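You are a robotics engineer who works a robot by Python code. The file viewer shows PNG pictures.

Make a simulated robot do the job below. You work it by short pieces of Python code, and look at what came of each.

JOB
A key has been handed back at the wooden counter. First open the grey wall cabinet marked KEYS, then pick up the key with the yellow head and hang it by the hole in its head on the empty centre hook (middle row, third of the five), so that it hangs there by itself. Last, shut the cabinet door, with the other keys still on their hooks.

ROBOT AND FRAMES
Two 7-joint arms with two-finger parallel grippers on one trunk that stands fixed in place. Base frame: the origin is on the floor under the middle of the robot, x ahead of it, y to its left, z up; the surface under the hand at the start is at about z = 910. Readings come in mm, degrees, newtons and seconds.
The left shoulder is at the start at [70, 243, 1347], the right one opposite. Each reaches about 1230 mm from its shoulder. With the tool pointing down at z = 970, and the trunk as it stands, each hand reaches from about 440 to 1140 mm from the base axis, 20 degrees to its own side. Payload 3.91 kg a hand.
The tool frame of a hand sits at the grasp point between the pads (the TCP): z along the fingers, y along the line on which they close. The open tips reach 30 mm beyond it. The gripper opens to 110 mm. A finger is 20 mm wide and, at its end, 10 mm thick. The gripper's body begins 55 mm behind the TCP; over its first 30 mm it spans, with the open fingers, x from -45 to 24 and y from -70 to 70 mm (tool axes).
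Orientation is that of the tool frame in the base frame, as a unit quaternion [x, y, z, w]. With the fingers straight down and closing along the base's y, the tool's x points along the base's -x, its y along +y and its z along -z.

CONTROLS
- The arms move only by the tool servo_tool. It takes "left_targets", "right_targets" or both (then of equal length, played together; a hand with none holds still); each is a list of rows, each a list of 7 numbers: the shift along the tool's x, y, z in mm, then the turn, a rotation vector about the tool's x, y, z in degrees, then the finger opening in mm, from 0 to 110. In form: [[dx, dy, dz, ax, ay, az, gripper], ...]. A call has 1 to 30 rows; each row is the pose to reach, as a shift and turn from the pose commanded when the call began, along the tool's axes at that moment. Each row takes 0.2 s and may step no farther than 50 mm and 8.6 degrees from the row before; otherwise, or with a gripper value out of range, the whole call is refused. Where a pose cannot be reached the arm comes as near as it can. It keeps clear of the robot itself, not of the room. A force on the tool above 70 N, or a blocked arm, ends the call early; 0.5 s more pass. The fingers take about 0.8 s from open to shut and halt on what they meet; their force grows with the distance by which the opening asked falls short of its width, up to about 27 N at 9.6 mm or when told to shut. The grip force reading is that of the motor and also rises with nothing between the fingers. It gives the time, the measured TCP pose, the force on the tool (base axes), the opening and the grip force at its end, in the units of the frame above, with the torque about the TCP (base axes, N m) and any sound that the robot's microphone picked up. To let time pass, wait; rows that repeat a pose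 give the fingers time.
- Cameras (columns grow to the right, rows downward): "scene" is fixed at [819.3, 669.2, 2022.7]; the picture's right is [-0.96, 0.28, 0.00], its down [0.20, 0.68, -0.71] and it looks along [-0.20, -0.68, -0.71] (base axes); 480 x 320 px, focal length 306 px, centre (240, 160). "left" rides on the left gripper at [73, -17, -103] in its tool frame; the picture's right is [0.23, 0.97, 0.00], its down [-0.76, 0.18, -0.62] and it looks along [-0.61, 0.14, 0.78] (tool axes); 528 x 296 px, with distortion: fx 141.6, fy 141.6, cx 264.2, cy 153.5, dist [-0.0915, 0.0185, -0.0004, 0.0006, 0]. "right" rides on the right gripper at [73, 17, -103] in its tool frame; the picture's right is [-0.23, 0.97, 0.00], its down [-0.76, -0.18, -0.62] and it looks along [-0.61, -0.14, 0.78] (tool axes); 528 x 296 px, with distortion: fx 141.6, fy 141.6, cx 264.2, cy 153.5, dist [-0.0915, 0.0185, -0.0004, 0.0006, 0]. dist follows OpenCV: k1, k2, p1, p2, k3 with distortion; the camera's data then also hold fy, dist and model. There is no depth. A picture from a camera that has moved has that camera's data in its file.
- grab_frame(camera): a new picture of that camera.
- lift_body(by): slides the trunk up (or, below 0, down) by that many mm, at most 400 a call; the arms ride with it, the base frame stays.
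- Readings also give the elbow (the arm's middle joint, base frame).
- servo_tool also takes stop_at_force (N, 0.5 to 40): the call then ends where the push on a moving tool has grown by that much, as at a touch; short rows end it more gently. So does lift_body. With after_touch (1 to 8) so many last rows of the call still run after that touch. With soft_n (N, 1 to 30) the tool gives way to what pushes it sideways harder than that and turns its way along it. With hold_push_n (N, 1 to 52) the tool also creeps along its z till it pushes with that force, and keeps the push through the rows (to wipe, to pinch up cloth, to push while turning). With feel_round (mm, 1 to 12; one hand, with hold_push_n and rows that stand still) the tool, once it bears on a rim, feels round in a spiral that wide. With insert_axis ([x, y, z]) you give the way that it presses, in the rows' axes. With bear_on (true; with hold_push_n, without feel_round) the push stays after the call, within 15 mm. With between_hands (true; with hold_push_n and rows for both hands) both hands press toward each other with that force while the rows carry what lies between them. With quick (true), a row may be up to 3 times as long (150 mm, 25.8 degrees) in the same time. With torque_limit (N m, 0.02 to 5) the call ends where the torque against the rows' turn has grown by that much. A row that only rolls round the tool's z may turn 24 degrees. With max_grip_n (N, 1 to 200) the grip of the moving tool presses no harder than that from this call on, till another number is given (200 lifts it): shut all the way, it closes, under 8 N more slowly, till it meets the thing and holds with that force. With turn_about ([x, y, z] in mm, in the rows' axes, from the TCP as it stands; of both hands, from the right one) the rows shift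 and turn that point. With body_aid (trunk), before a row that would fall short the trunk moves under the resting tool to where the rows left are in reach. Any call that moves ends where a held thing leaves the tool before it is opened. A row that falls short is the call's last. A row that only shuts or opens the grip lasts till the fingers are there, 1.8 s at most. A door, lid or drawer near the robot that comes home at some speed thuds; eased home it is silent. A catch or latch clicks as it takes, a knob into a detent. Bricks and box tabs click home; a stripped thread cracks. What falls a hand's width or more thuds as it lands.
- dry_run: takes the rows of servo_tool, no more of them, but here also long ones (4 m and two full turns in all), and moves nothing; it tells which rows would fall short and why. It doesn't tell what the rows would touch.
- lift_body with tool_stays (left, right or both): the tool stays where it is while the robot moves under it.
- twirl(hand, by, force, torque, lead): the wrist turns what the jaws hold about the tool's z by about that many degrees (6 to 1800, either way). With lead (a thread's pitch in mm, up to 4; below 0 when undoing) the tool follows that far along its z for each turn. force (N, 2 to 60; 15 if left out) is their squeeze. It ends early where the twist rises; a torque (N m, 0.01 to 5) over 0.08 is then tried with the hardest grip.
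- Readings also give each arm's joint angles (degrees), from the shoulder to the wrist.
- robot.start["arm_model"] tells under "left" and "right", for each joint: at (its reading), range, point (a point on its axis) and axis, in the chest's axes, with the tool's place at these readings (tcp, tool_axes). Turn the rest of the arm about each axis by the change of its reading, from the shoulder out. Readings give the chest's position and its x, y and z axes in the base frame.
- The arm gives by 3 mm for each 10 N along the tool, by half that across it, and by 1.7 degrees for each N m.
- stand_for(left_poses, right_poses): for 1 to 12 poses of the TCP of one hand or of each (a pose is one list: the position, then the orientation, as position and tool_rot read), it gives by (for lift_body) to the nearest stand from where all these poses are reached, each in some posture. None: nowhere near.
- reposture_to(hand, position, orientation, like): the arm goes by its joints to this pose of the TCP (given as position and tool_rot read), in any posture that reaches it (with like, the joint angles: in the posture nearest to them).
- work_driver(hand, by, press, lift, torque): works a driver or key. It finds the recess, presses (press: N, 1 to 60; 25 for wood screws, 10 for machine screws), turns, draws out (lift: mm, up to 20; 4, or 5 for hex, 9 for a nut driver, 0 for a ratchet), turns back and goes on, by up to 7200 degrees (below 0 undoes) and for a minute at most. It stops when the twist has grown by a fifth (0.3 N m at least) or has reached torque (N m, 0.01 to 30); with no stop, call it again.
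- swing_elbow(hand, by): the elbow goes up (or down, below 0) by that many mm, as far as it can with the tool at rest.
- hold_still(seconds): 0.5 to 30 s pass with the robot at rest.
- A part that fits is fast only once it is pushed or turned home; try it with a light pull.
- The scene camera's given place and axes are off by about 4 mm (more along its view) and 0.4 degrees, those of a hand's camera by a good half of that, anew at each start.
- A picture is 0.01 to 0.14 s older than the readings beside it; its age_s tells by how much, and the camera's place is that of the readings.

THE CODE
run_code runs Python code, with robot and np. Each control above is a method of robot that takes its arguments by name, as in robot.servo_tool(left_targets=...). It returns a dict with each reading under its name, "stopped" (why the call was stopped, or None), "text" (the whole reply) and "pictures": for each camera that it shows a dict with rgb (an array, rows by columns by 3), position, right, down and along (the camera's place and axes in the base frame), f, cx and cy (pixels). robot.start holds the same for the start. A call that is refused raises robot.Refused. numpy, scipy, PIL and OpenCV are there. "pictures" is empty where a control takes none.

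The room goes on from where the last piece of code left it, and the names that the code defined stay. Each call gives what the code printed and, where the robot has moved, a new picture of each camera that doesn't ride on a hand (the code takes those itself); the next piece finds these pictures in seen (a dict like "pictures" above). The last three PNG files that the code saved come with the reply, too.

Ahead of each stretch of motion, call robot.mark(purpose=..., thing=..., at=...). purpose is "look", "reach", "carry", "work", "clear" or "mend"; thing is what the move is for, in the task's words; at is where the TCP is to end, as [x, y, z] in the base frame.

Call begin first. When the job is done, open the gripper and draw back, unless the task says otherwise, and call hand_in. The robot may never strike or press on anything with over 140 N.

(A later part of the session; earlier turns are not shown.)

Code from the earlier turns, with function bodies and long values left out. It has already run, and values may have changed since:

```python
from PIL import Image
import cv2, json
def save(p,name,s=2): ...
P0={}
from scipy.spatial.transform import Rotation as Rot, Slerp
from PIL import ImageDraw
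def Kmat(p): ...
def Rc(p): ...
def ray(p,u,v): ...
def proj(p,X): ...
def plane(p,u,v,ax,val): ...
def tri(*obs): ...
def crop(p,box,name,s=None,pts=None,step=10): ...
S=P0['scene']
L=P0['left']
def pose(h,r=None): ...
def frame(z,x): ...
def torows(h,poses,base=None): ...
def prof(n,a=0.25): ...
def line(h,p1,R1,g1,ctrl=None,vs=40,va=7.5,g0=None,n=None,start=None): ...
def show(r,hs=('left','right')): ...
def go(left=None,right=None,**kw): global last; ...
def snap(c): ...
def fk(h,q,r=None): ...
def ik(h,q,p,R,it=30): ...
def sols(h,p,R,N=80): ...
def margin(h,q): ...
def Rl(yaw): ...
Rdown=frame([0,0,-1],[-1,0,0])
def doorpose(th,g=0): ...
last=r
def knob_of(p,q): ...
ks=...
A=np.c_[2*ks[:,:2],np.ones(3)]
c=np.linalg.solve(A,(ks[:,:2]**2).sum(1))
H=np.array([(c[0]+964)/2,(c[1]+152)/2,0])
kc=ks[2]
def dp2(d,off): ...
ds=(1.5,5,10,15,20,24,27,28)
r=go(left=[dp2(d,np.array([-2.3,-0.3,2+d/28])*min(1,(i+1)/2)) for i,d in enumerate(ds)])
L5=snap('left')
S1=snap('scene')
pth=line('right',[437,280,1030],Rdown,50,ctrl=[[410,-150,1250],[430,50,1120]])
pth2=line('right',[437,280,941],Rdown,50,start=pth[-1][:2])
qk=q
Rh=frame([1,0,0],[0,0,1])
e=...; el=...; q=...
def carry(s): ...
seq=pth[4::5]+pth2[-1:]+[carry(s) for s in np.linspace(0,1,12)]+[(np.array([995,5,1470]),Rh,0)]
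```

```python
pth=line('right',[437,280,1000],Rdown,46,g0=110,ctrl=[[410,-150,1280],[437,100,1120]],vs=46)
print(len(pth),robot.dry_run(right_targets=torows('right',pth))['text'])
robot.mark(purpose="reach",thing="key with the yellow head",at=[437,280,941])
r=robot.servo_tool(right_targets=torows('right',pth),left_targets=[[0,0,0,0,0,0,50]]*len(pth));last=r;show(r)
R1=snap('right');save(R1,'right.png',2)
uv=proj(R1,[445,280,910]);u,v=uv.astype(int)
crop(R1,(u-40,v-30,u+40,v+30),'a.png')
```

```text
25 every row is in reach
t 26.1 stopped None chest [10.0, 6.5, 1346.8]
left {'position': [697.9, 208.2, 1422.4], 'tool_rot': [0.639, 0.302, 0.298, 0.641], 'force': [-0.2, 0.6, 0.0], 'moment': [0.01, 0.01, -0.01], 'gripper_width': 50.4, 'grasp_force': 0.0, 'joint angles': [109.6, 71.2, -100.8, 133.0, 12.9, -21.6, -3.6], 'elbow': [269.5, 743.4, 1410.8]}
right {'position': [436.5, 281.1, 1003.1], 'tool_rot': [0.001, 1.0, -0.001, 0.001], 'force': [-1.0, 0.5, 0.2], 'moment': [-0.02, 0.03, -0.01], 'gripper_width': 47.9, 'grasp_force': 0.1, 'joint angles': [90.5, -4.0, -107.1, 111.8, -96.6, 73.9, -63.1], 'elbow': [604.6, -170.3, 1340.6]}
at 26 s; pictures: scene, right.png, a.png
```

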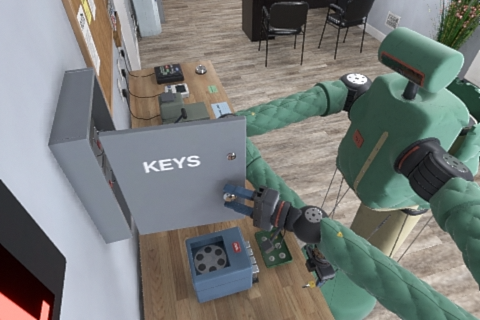

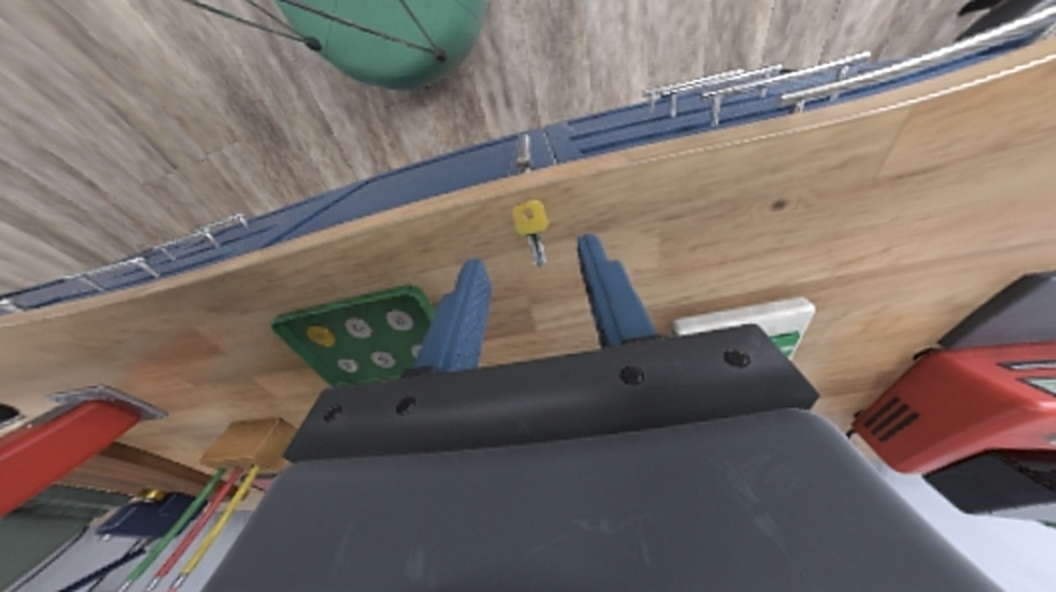

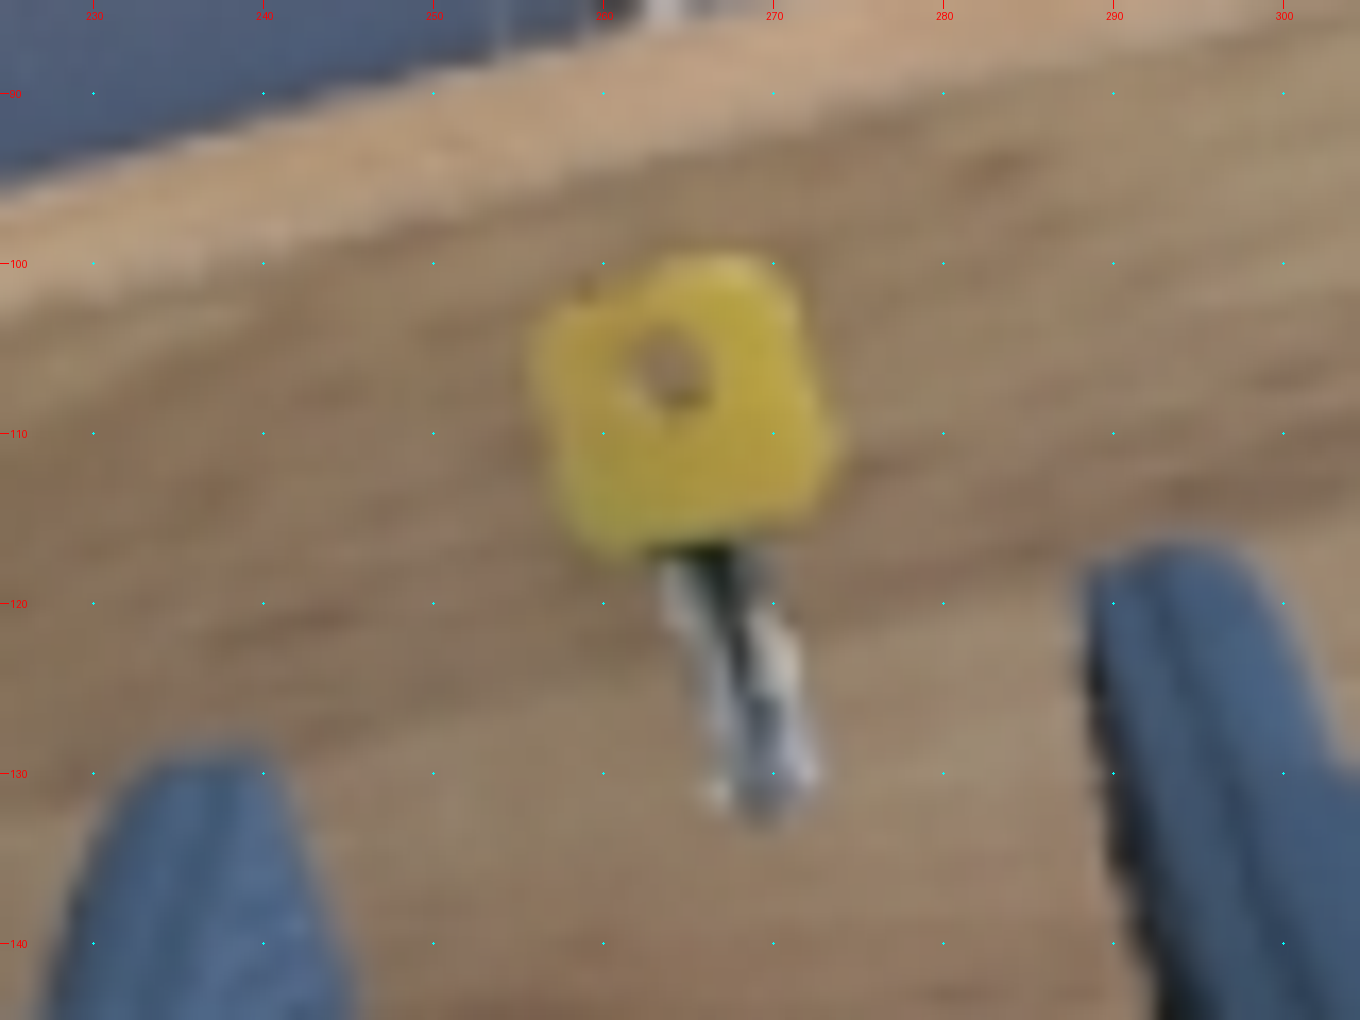

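```python
def rect(p,o,ex,ey,half,name,s=16,step=5):
    o,ex,ey=map(lambda a:np.array(a,float),(o,ex,ey))
    n=int(2*half*s);g=(np.arange(n)+.5)/s-half
    X=o+g[None,:,None]*ex+g[:,None,None]*ey
    uv=proj(p,X.reshape(-1,3)).reshape(n,n,2).astype(np.float32)
    im=Image.fromarray(cv2.remap(p['rgb'],uv[...,0],uv[...,1],cv2.INTER_CUBIC));d=ImageDraw.Draw(im)
    for a in range(-half,half+1,step):
        t=(a+half)*s;d.text((t,2),str(a),fill='red');d.text((2,t),str(a),fill='red')
        for b in range(-half,half+1,step):
            w=(b+half)*s;rr=3 if a==0 or b==0 else 1.5;d.ellipse([t-rr,w-rr,t+rr,w+rr],fill='cyan')
    im.save(name);return im
rect(R1,[445,280,913],[0,1,0],[1,0,0],35,'a.png',s=14)
pp,RR=pose('right');w=last['right_gripper_width']/2
crop(R1,(220,95,310,165),'b.png',pts=proj(R1,[pp+RR.apply([a,s*w,30]) for s in (1,-1) for a in (-10,10)]))
print(tri((R1,263.7,106.3),(L,261.9,57.9),(S,311.8,281.7)))
```

```text
(array([431.1, 279. , 910.8]), [2.2, 2.6, 0.8])
at 26 s; pictures: a.png, b.png
```

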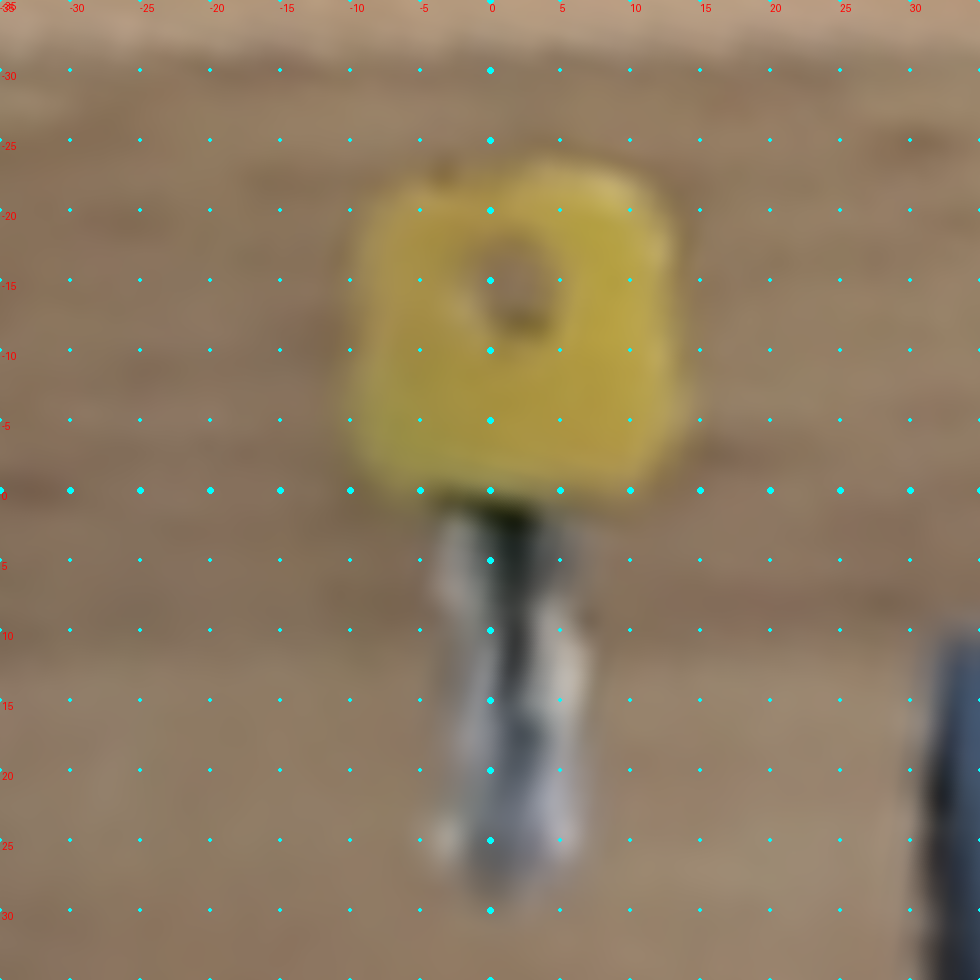

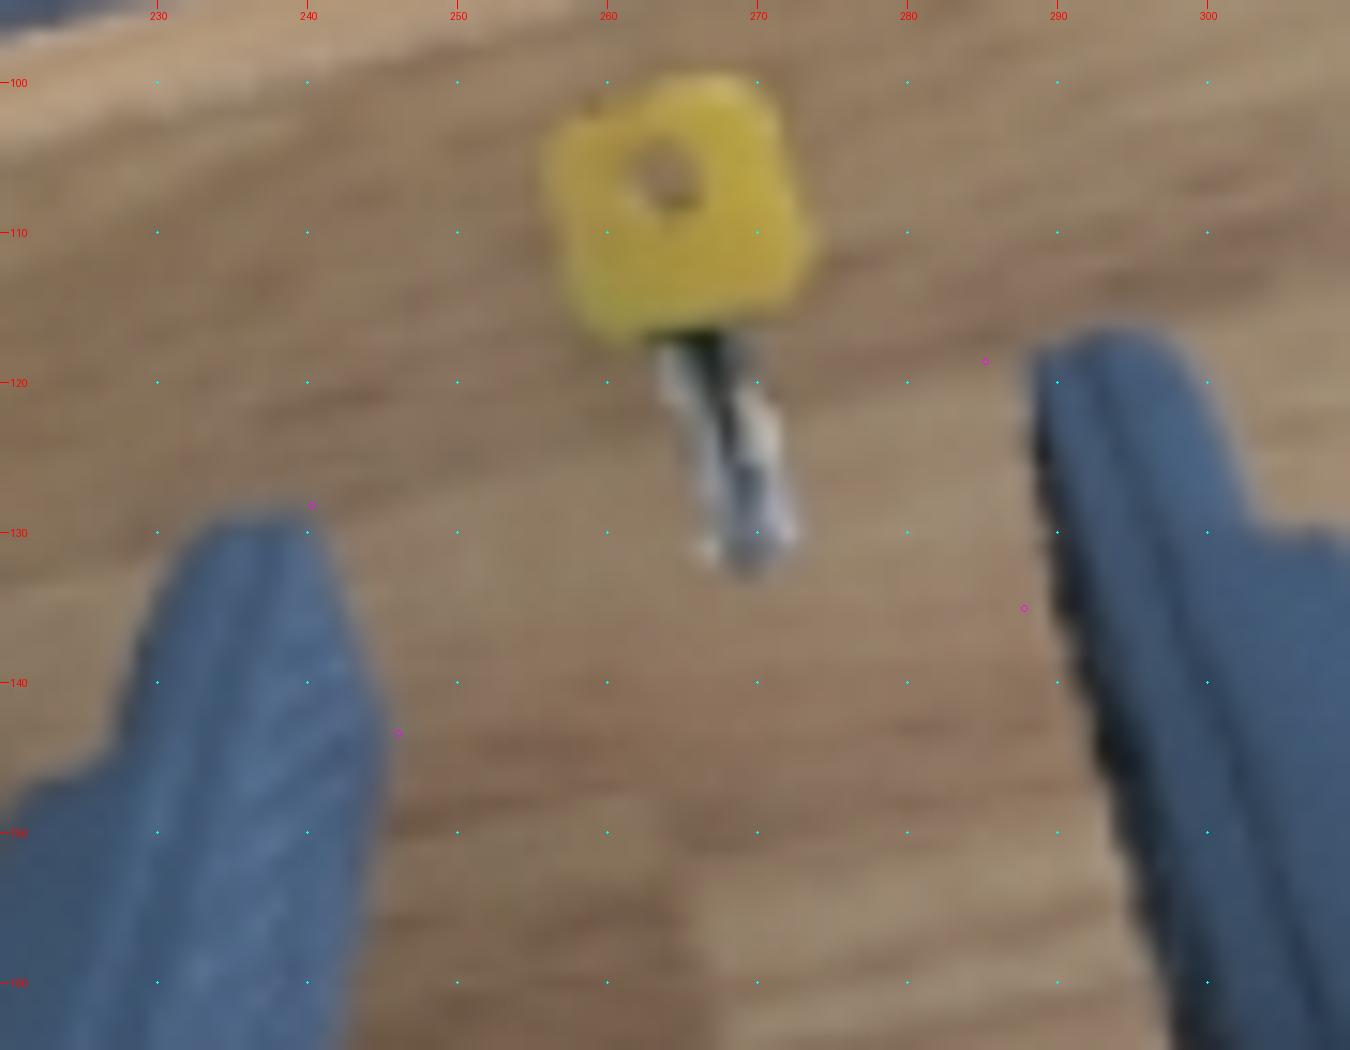

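```python
r=go(right=line('right',[435,280.5,948],Rdown,38,g0=46,vs=16));show(r,['right'])
R2=snap('right')
rect(R2,[445,280,913],[0,1,0],[1,0,0],35,'a.png',s=14)
pp,RR=pose('right');w=last['right_gripper_width']/2
crop(R2,(225,105,305,165),'b.png',pts=proj(R2,[pp+RR.apply([a,s*w,30]) for s in (1,-1) for a in (-10,10)]),step=5)
```

```text
t 27.6 stopped None chest [10.1, 6.6, 1346.9]
right {'position': [434.3, 281.4, 946.1], 'tool_rot': [0.002, 1.0, 0.002, 0.0], 'force': [-0.4, 0.9, 0.4], 'moment': [-0.01, -0.04, 0.02], 'gripper_width': 38.7, 'grasp_force': 0.1, 'joint angles': [87.0, -4.6, -111.0, 109.9, -101.0, 71.4, -62.8], 'elbow': [605.6, -165.9, 1306.9]}
at 28 s; pictures: scene, a.png, b.png
```

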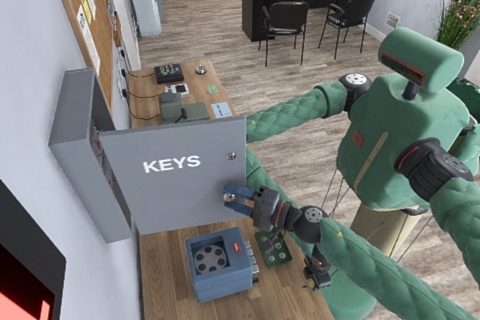

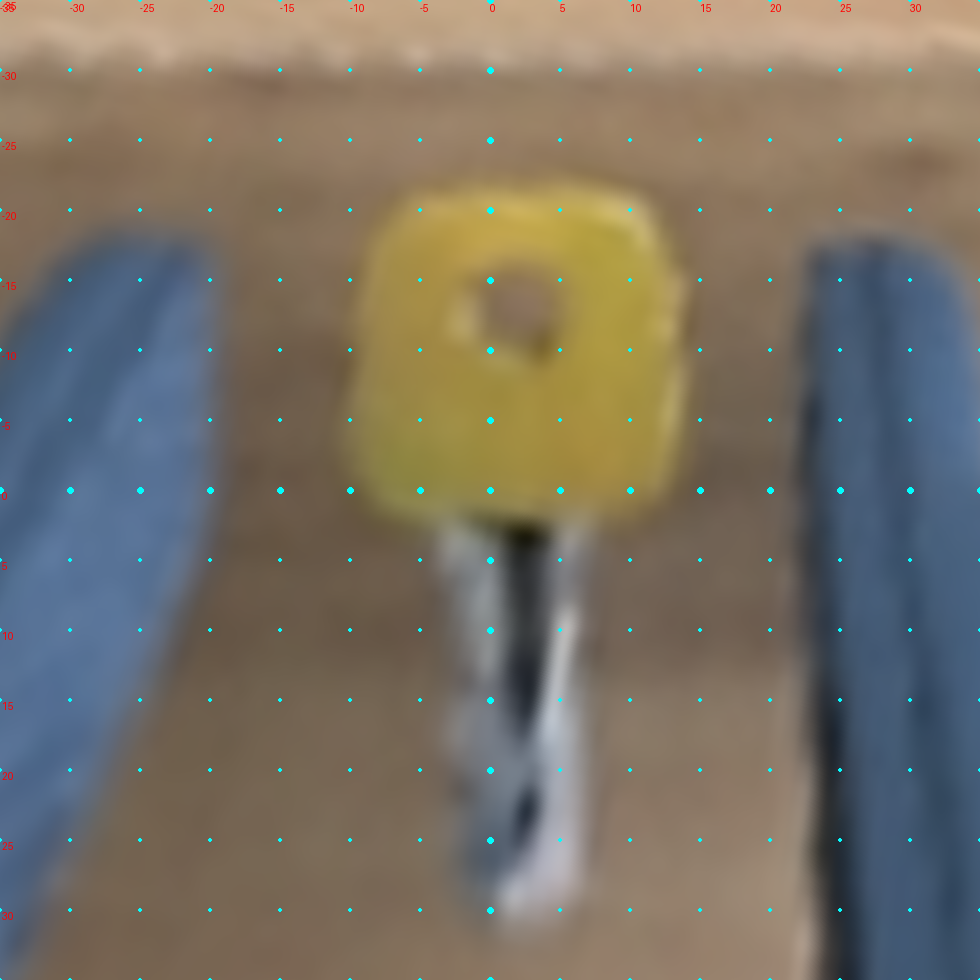

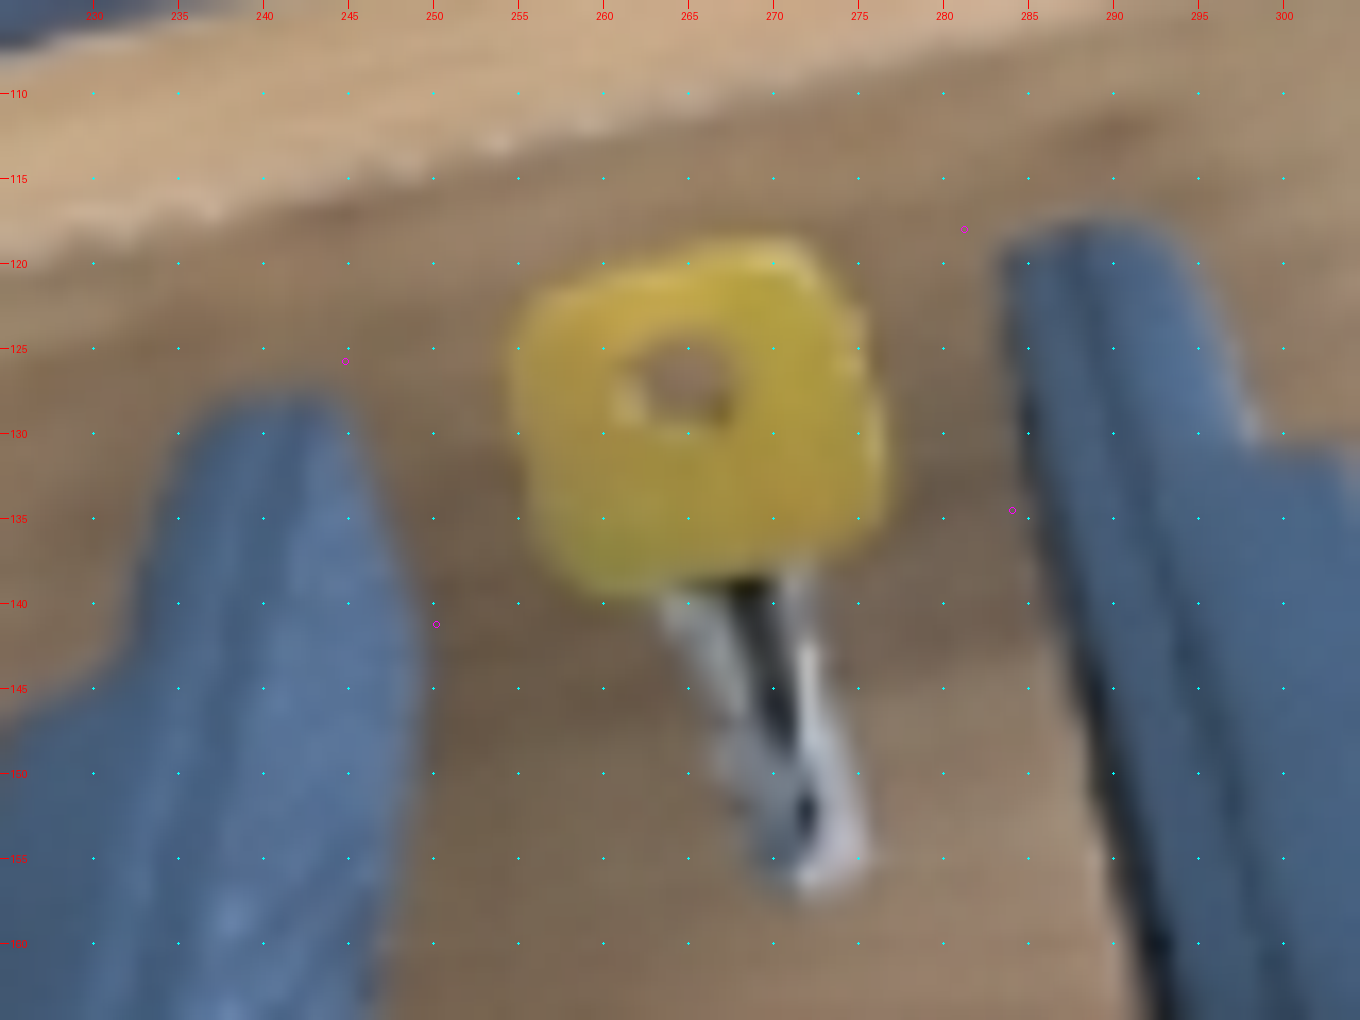

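```python
r=robot.servo_tool(right_targets=[[-min(0.6,0.2*i),0,0.8*i,0,0,0,38] for i in range(1,15)],stop_at_force=3);last=r;show(r,['right'])
R3=snap('right')
rect(R3,[445,280,913],[0,1,0],[1,0,0],35,'a.png',s=12)
```

```text
t 30.3 stopped stopped in row 11 (right hand): the force on the tool changed by as much as was asked; the commanded pose now lies on the row's line, as far along as the tool got chest [10.0, 6.5, 1346.8]
right {'position': [436.3, 279.7, 940.7], 'tool_rot': [0.002, 1.0, 0.001, 0.0], 'force': [0.7, -0.4, 1.8], 'moment': [-0.04, 0.02, 0.05], 'gripper_width': 38.8, 'grasp_force': 0.2, 'joint angles': [86.6, -4.7, -111.4, 109.5, -101.4, 71.2, -62.9], 'elbow': [603.6, -161.3, 1299.3]}
at 30 s; pictures: scene, a.png
```

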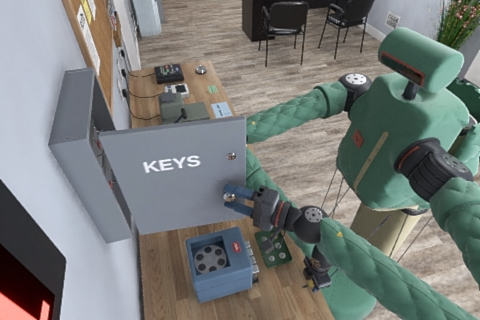

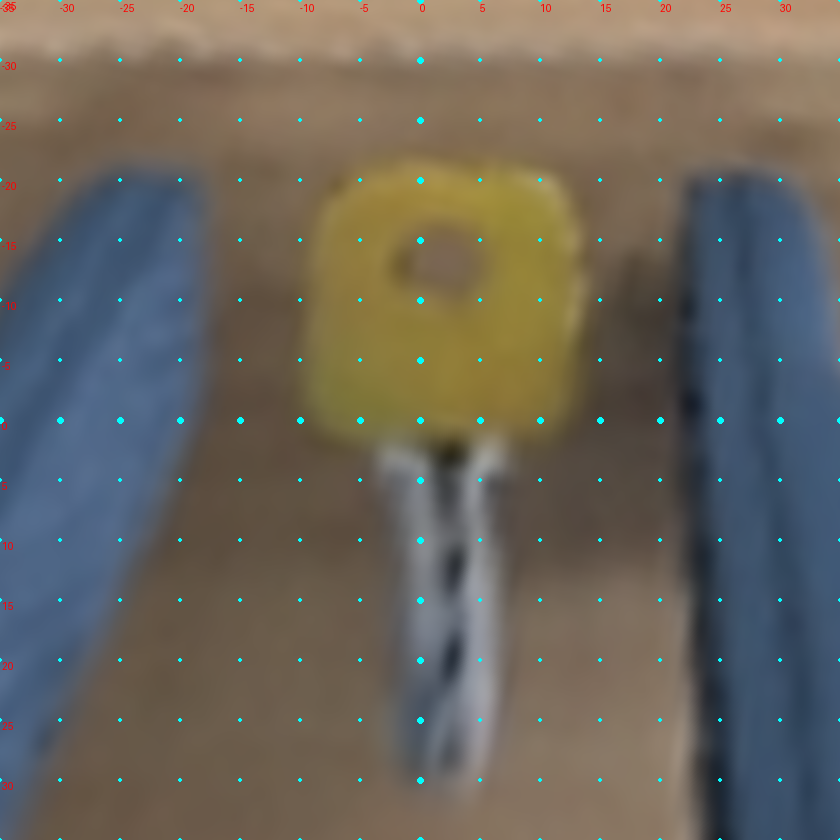

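```python
r=robot.servo_tool(right_targets=[[0,0,-0.2,0,0,0,30],[0,0,-0.2,0,0,0,0],[0,0,-0.2,0,0,0,0]],max_grip_n=20);last=r;show(r,['right'])
R4=snap('right')
rect(R4,[445,280,913],[0,1,0],[1,0,0],35,'a.png',s=12)
p00,R00=pose('right',robot.start)
CR=R00.inv().as_matrix()@Rc(P0['right']);Ct=R00.inv().apply(P0['right']['position']-p00);print(Ct,CR.round(3).tolist())
def campose(p):
    R=Rot.from_matrix(Rc(p)@CR.T);return p['position']-R.apply([73,17,-103]),R
for p in (R1,R2,R3,R4,snap('right'),snap('right')): print(campose(p)[0],(campose(p)[1]*Rdown.inv()).as_rotvec(degrees=True).round(2).tolist())
```

```text
t 31.9 stopped None chest [10.0, 6.6, 1346.8]
right {'position': [434.3, 280.2, 942.1], 'tool_rot': [0.001, 1.0, 0.0, -0.002], 'force': [-0.5, 0.1, 0.1], 'mean force': [-0.06, 0.07, 0.06], 'moment': [-0.02, -0.01, 0.03], 'gripper_width': 22.1, 'grasp_force': 16.0, 'joint angles': [86.6, -4.8, -111.3, 109.5, -101.0, 71.3, -63.1], 'elbow': [603.6, -161.3, 1299.3]}
[  73.2   18.4 -103.6] [[-0.227, -0.764, -0.604], [0.974, -0.177, -0.142], [0.001, -0.62, 0.785]]
[ 435.5  281.2 1004.1] [-0.05, -0.21, -0.25]
[434.6 280.7 947.6] [0.33, -0.29, -0.21]
[435.6 280.4 939.7] [0.22, -0.24, -0.23]
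[434.4 281.  941.7] [-0.08, -0.11, -0.13]
[434.4 281.  941.7] [-0.08, -0.11, -0.13]
[434.4 281.  941.7] [-0.08, -0.11, -0.13]
at 32 s; pictures: scene, a.png
```

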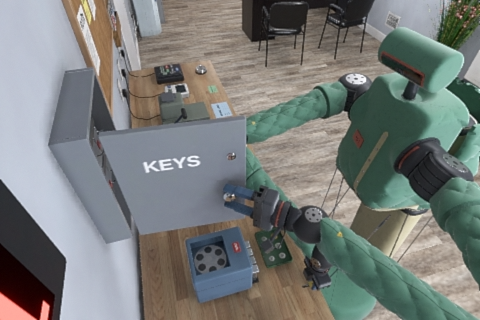

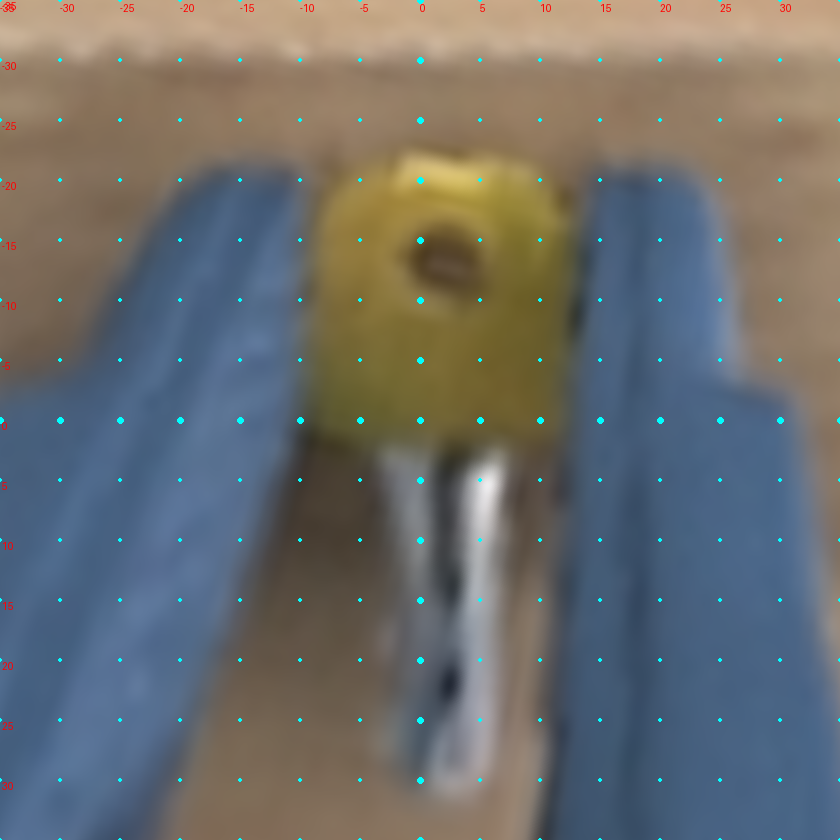

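```python
robot.mark(purpose="carry",thing="key with the yellow head",at=[985,5,1467])
r=robot.servo_tool(right_targets=[[0,0,-z,0,0,0,0] for z in (2,8,20,36,52,62,66)]);last=r;show(r,['right'])
R5=snap('right')
crop(R4,(240,110,295,165),'a.png',s=14,step=5);crop(R5,(240,110,295,165),'b.png',s=14,step=5)
def carry(s,p0,p1):
    p=p0*(1-s)**2+2*s*(1-s)*np.array([480,-50,1270])+s*s*np.array(p1)
    return p,Rot.from_euler('y',-90*s,degrees=True)*Rdown*Rot.from_euler('z',180*s,degrees=True),0
cp=[carry(s,pose('right')[0],[850,0,1440]) for s in prof(30,0.15)]
rows=torows('right',cp)
print(max(np.degrees((a[1].inv()*b[1]).magnitude()) for a,b in zip(cp,cp[1:])),np.array(rows[-4:]))
print(robot.dry_run(right_targets=rows)['text'])
```

```text
t 33.6 stopped None chest [10.0, 6.5, 1346.8]
right {'position': [434.5, 280.9, 1005.2], 'tool_rot': [0.001, 1.0, 0.0, -0.002], 'force': [-0.6, -0.4, -0.8], 'moment': [0.04, -0.02, 0.02], 'gripper_width': 22.1, 'grasp_force': 15.6, 'joint angles': [90.3, -3.9, -106.7, 112.0, -96.5, 74.3, -63.1], 'elbow': [605.5, -168.5, 1338.9]}
7.519889379077083 [[-375.5 -284.4 -417.7 -117.    -9.8  126.8    0. ]
 [-395.9 -282.4 -427.8 -122.6   -4.7  127.1    0. ]
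 [-409.5 -280.7 -434.2 -126.2   -1.2  127.     0. ]
 [-414.3 -280.1 -436.5 -127.5    0.1  127.     0. ]]
every row is in reach
at 34 s; pictures: scene, a.png, b.png
```

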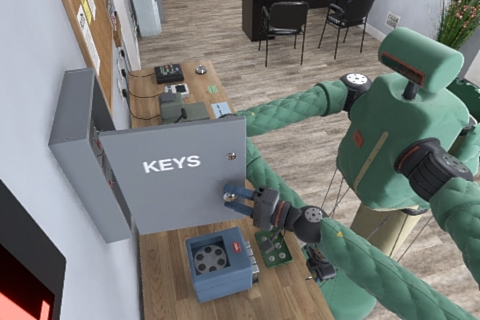

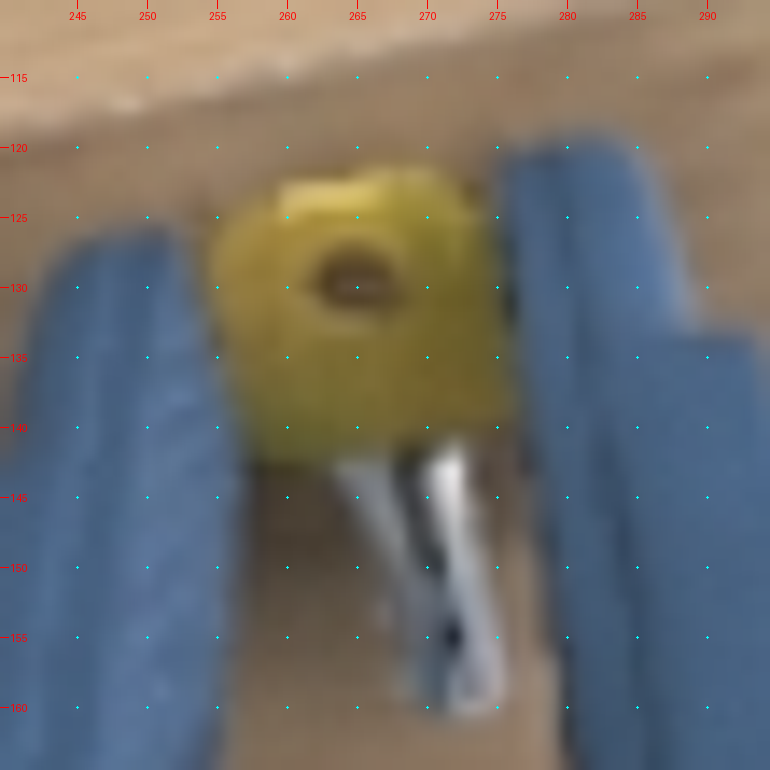

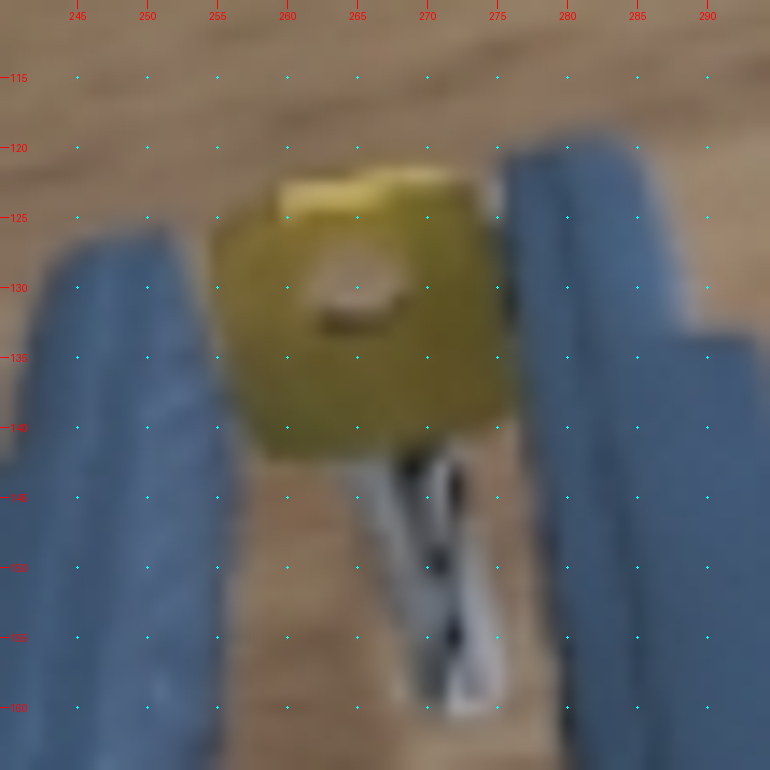

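```python
def Rp(pitch,yaw=0): return Rot.from_euler('z',yaw,degrees=True)*Rot.from_euler('y',pitch,degrees=True)*Rh
def carry(s,p0,p1):
    p=p0*(1-s)**2+2*s*(1-s)*np.array([480,-50,1300])+s*s*np.array(p1)
    return p,Rot.from_euler('y',-82*s,degrees=True)*Rdown*Rot.from_euler('z',180*s,degrees=True),0
cp=[carry(s,pose('right')[0],[840,0,1475]) for s in prof(30,0.2)]
rows=torows('right',cp)
print(np.linalg.norm(np.diff(np.array(rows)[:,:3],axis=0),axis=1).max())
t=robot.dry_run(right_targets=torows('right',cp[1::2]+[(np.array([975,5,1495]),Rp(30),0),(np.array([985,5,1470]),Rp(10),0)]))['text'];print(t)
if 'every row' in t:
    r=go(right=cp);show(r)
    R6=snap('right');save(R6,'right.png',3)
```

```text
31.351248025828834
every row is in reach
t 39.9 stopped None chest [11.8, 4.4, 1345.3]
left {'position': [697.7, 208.2, 1422.5], 'tool_rot': [0.639, 0.302, 0.298, 0.641], 'force': [0.0, -0.1, 1.1], 'moment': [0.01, -0.01, 0.0], 'gripper_width': 50.4, 'grasp_force': 0.0, 'joint angles': [109.7, 71.7, -100.8, 133.0, 13.1, -21.2, -3.7], 'elbow': [263.4, 745.7, 1411.8]}
right {'position': [840.5, -1.3, 1475.0], 'tool_rot': [0.756, 0.001, 0.655, -0.004], 'force': [0.5, 0.2, -0.4], 'moment': [-0.01, -0.01, 0.0], 'gripper_width': 22.1, 'grasp_force': 16.1, 'joint angles': [99.5, 31.3, -82.6, 112.9, -159.0, 83.9, 81.4], 'elbow': [545.2, -490.1, 1430.0]}
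at 40 s; pictures: scene, right.png
```

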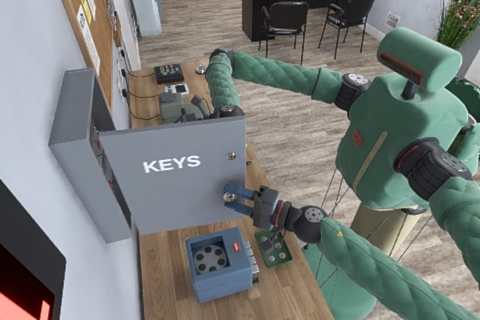

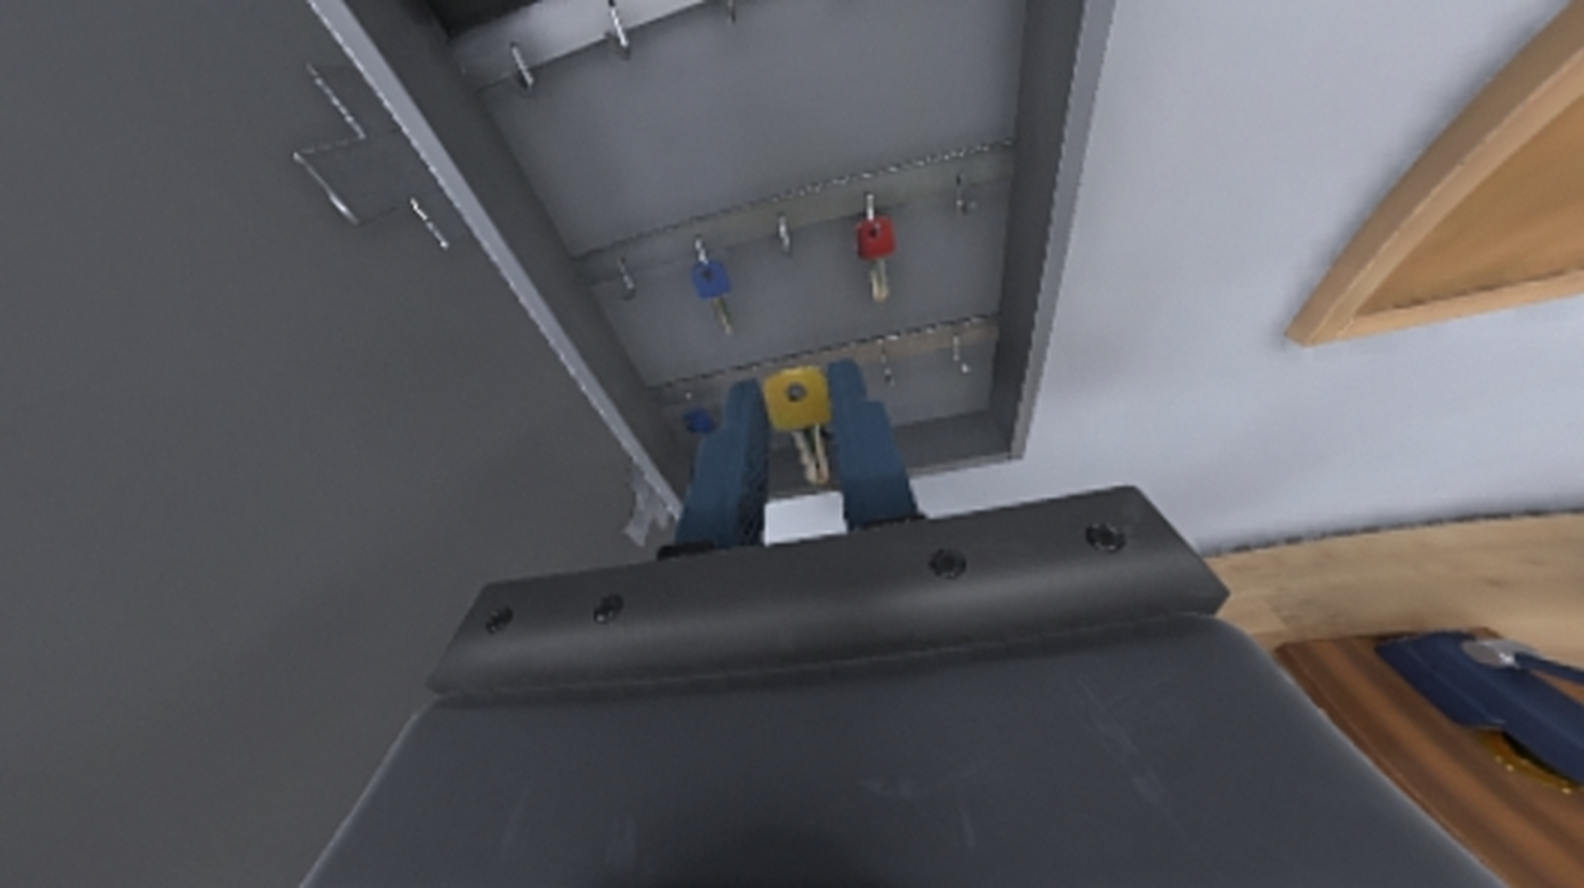

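```python
def avg(c,n=8):
    ps=[snap(c) for _ in range(n)];p=dict(ps[-1]);p['f32']=np.mean([q['rgb'].astype(np.float32) for q in ps],0);p['rgb']=p['f32'].round().astype(np.uint8)
    p['sd']=np.std([q['rgb'].astype(np.float32) for q in ps],0).mean();return p
def enh(p,lo=30,hi=170):
    q=dict(p);q['rgb']=np.clip((p.get('f32',p['rgb']).astype(float)-lo)/(hi-lo)*255,0,255).astype(np.uint8);return q
R6=avg('right');print(R6['sd'],campose(R6)[0])
crop(enh(R6),(195,45,335,120),'a.png')
crop(enh(R6),(245,60,280,92),'b.png',step=5)
crop(enh(R6),(155,0,255,45),'c.png',step=5)
```

```text
5.695065 [ 841.3   -1.5 1477.4]
at 40 s; pictures: a.png, b.png, c.png
```

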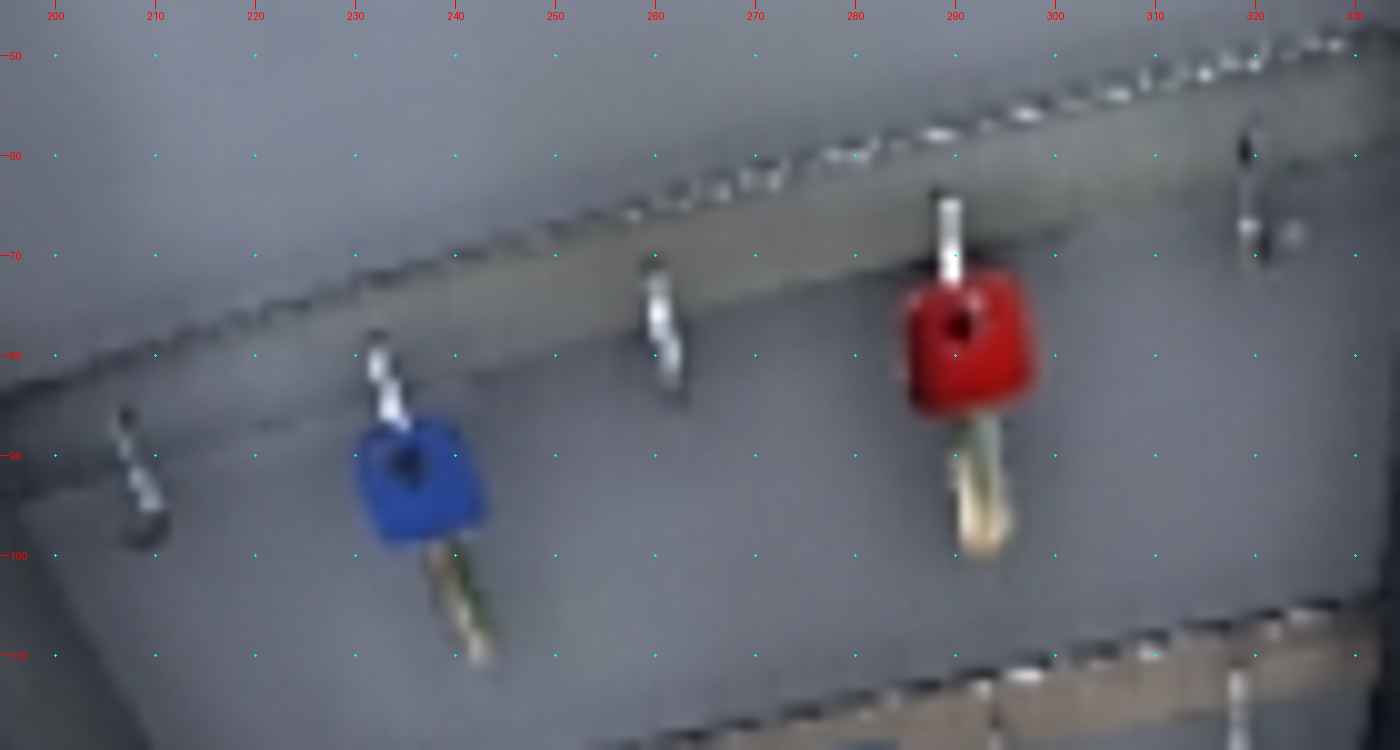

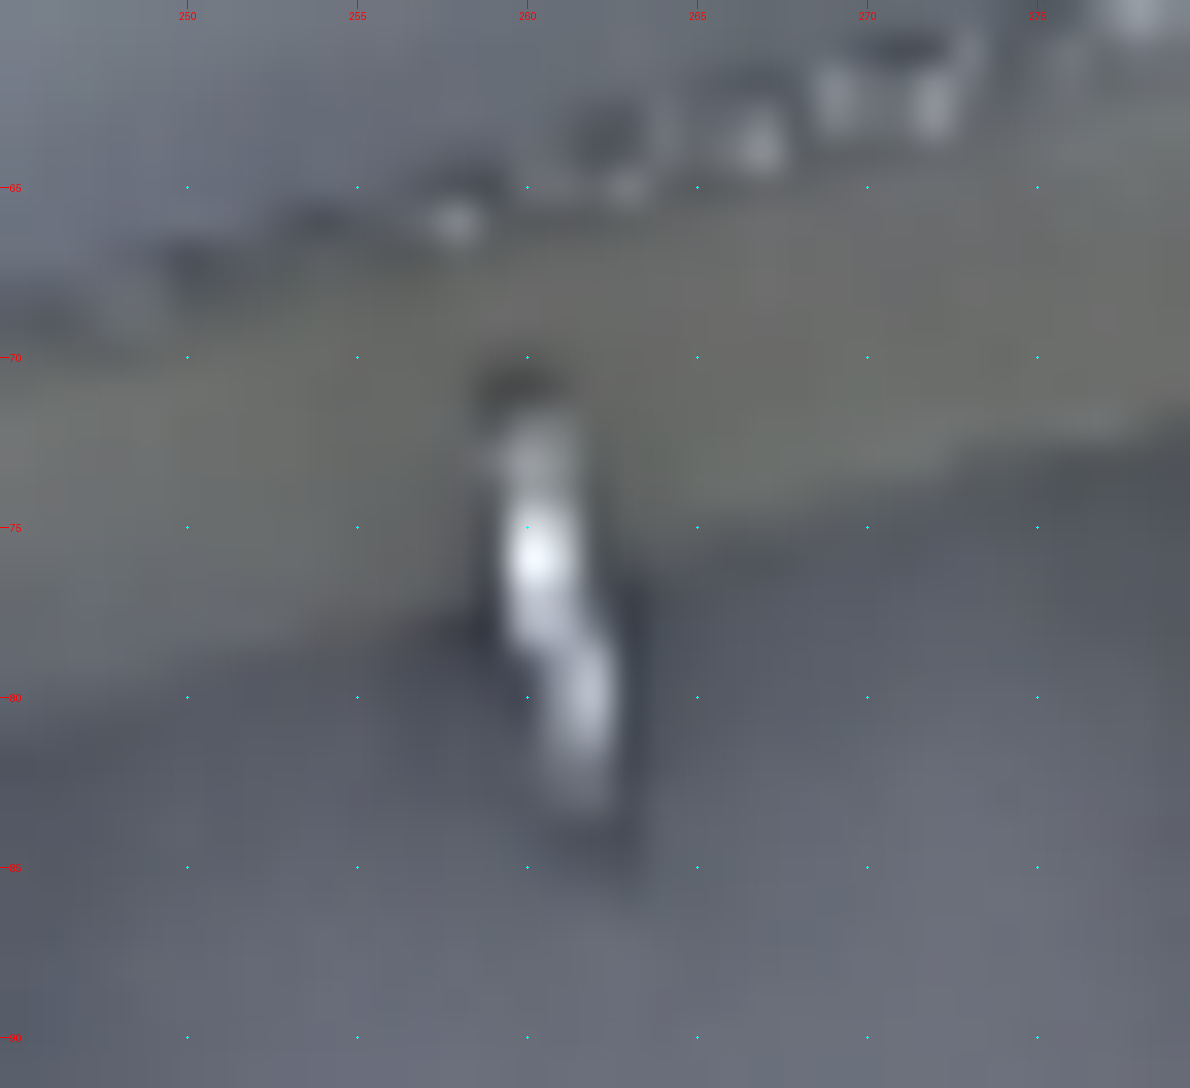

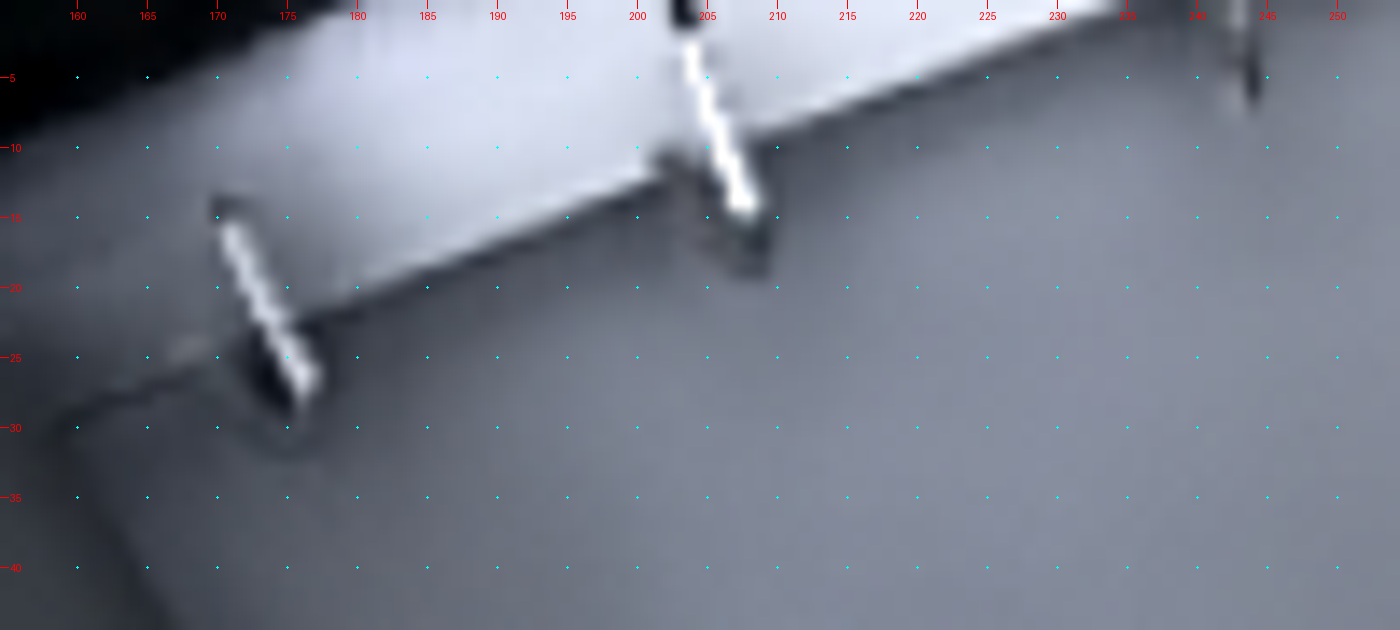

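```python
roots=[(206.8,86.7),(232.2,79),(260,71.7),(289.3,64.8),(319.3,59)]
for x in (1035,1045):
    print(x,[plane(R6,*uv,0,x) for uv in roots+[(170.7,14.7),(203.3,0.8),(318.3,112.3)]])
print('tip',tri((R6,261.8,79.3),(S1,102.5,148)),'low',tri((R6,262,84),(S1,98,153.3)))
print('red',tri((R6,291.4,78.6),(S1,97.3,143)))
print('front corner',[plane(R6,340.3,152.3,0,x) for x in (975,980)],'back',[plane(R6,330,136.5,0,x) for x in (1035,1045)])
for y in (-102,-104,-106): print(y,[plane(R6,*uv,1,y) for uv in [(319.3,59),(319.3,67),(320.3,70.5),(323.7,67.7)]])
crop(enh(R6,40,140),(280,52,335,90),'a.png',step=5)
crop(enh(R6,40,140),(285,105,335,135),'b.png',step=5)
```

```text
1035 [array([1035. ,  108.1, 1486.2]), array([1035. ,   53.9, 1486.7]), array([1035. ,   -0.7, 1486.2]), array([1035. ,  -55.2, 1485.5]), array([1035. , -109.3, 1483.6]), array([1035. ,  108.5, 1599.6]), array([1035. ,   53.8, 1600.1]), array([1035. , -109.8, 1372.1])]
1045 [array([1045. ,  112.5, 1483.5]), array([1045. ,   56.5, 1483.9]), array([1045. ,   -0.1, 1483.5]), array([1045. ,  -56.5, 1482.7]), array([1045. , -112.4, 1480.8]), array([1045. ,  113. , 1600.8]), array([1045. ,   56.4, 1601.3]), array([1045. , -112.9, 1365.4])]
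tip (array([1000.4,   -1.4, 1480.9]), [2.8, 2.8]) low (array([1015.5,    1.2, 1467.9]), [2.6, 2.6])
red (array([1021.5,  -52.4, 1461.7]), [4.0, 4.0])
front corner [array([ 975. , -148.4, 1289.1]), array([ 980. , -151.2, 1283. ])] back [array([1035. , -144.1, 1289.2]), array([1045. , -148.5, 1279.5])]
-102 [array([1012. , -102. , 1490.2]), array([1011.4, -102. , 1477.8]), array([1005.7, -102. , 1473.7]), array([ 989.5, -102. , 1482.6])]
-104 [array([1018.3, -104. , 1488.4]), array([1017.7, -104. , 1475.7]), array([1011.9, -104. , 1471.5]), array([ 995.3, -104. , 1480.6])]
-106 [array([1024.7, -106. , 1486.6]), array([1024. , -106. , 1473.6]), array([1018.1, -106. , 1469.3]), array([1001.1, -106. , 1478.6])]
at 40 s; pictures: a.png, b.png
```

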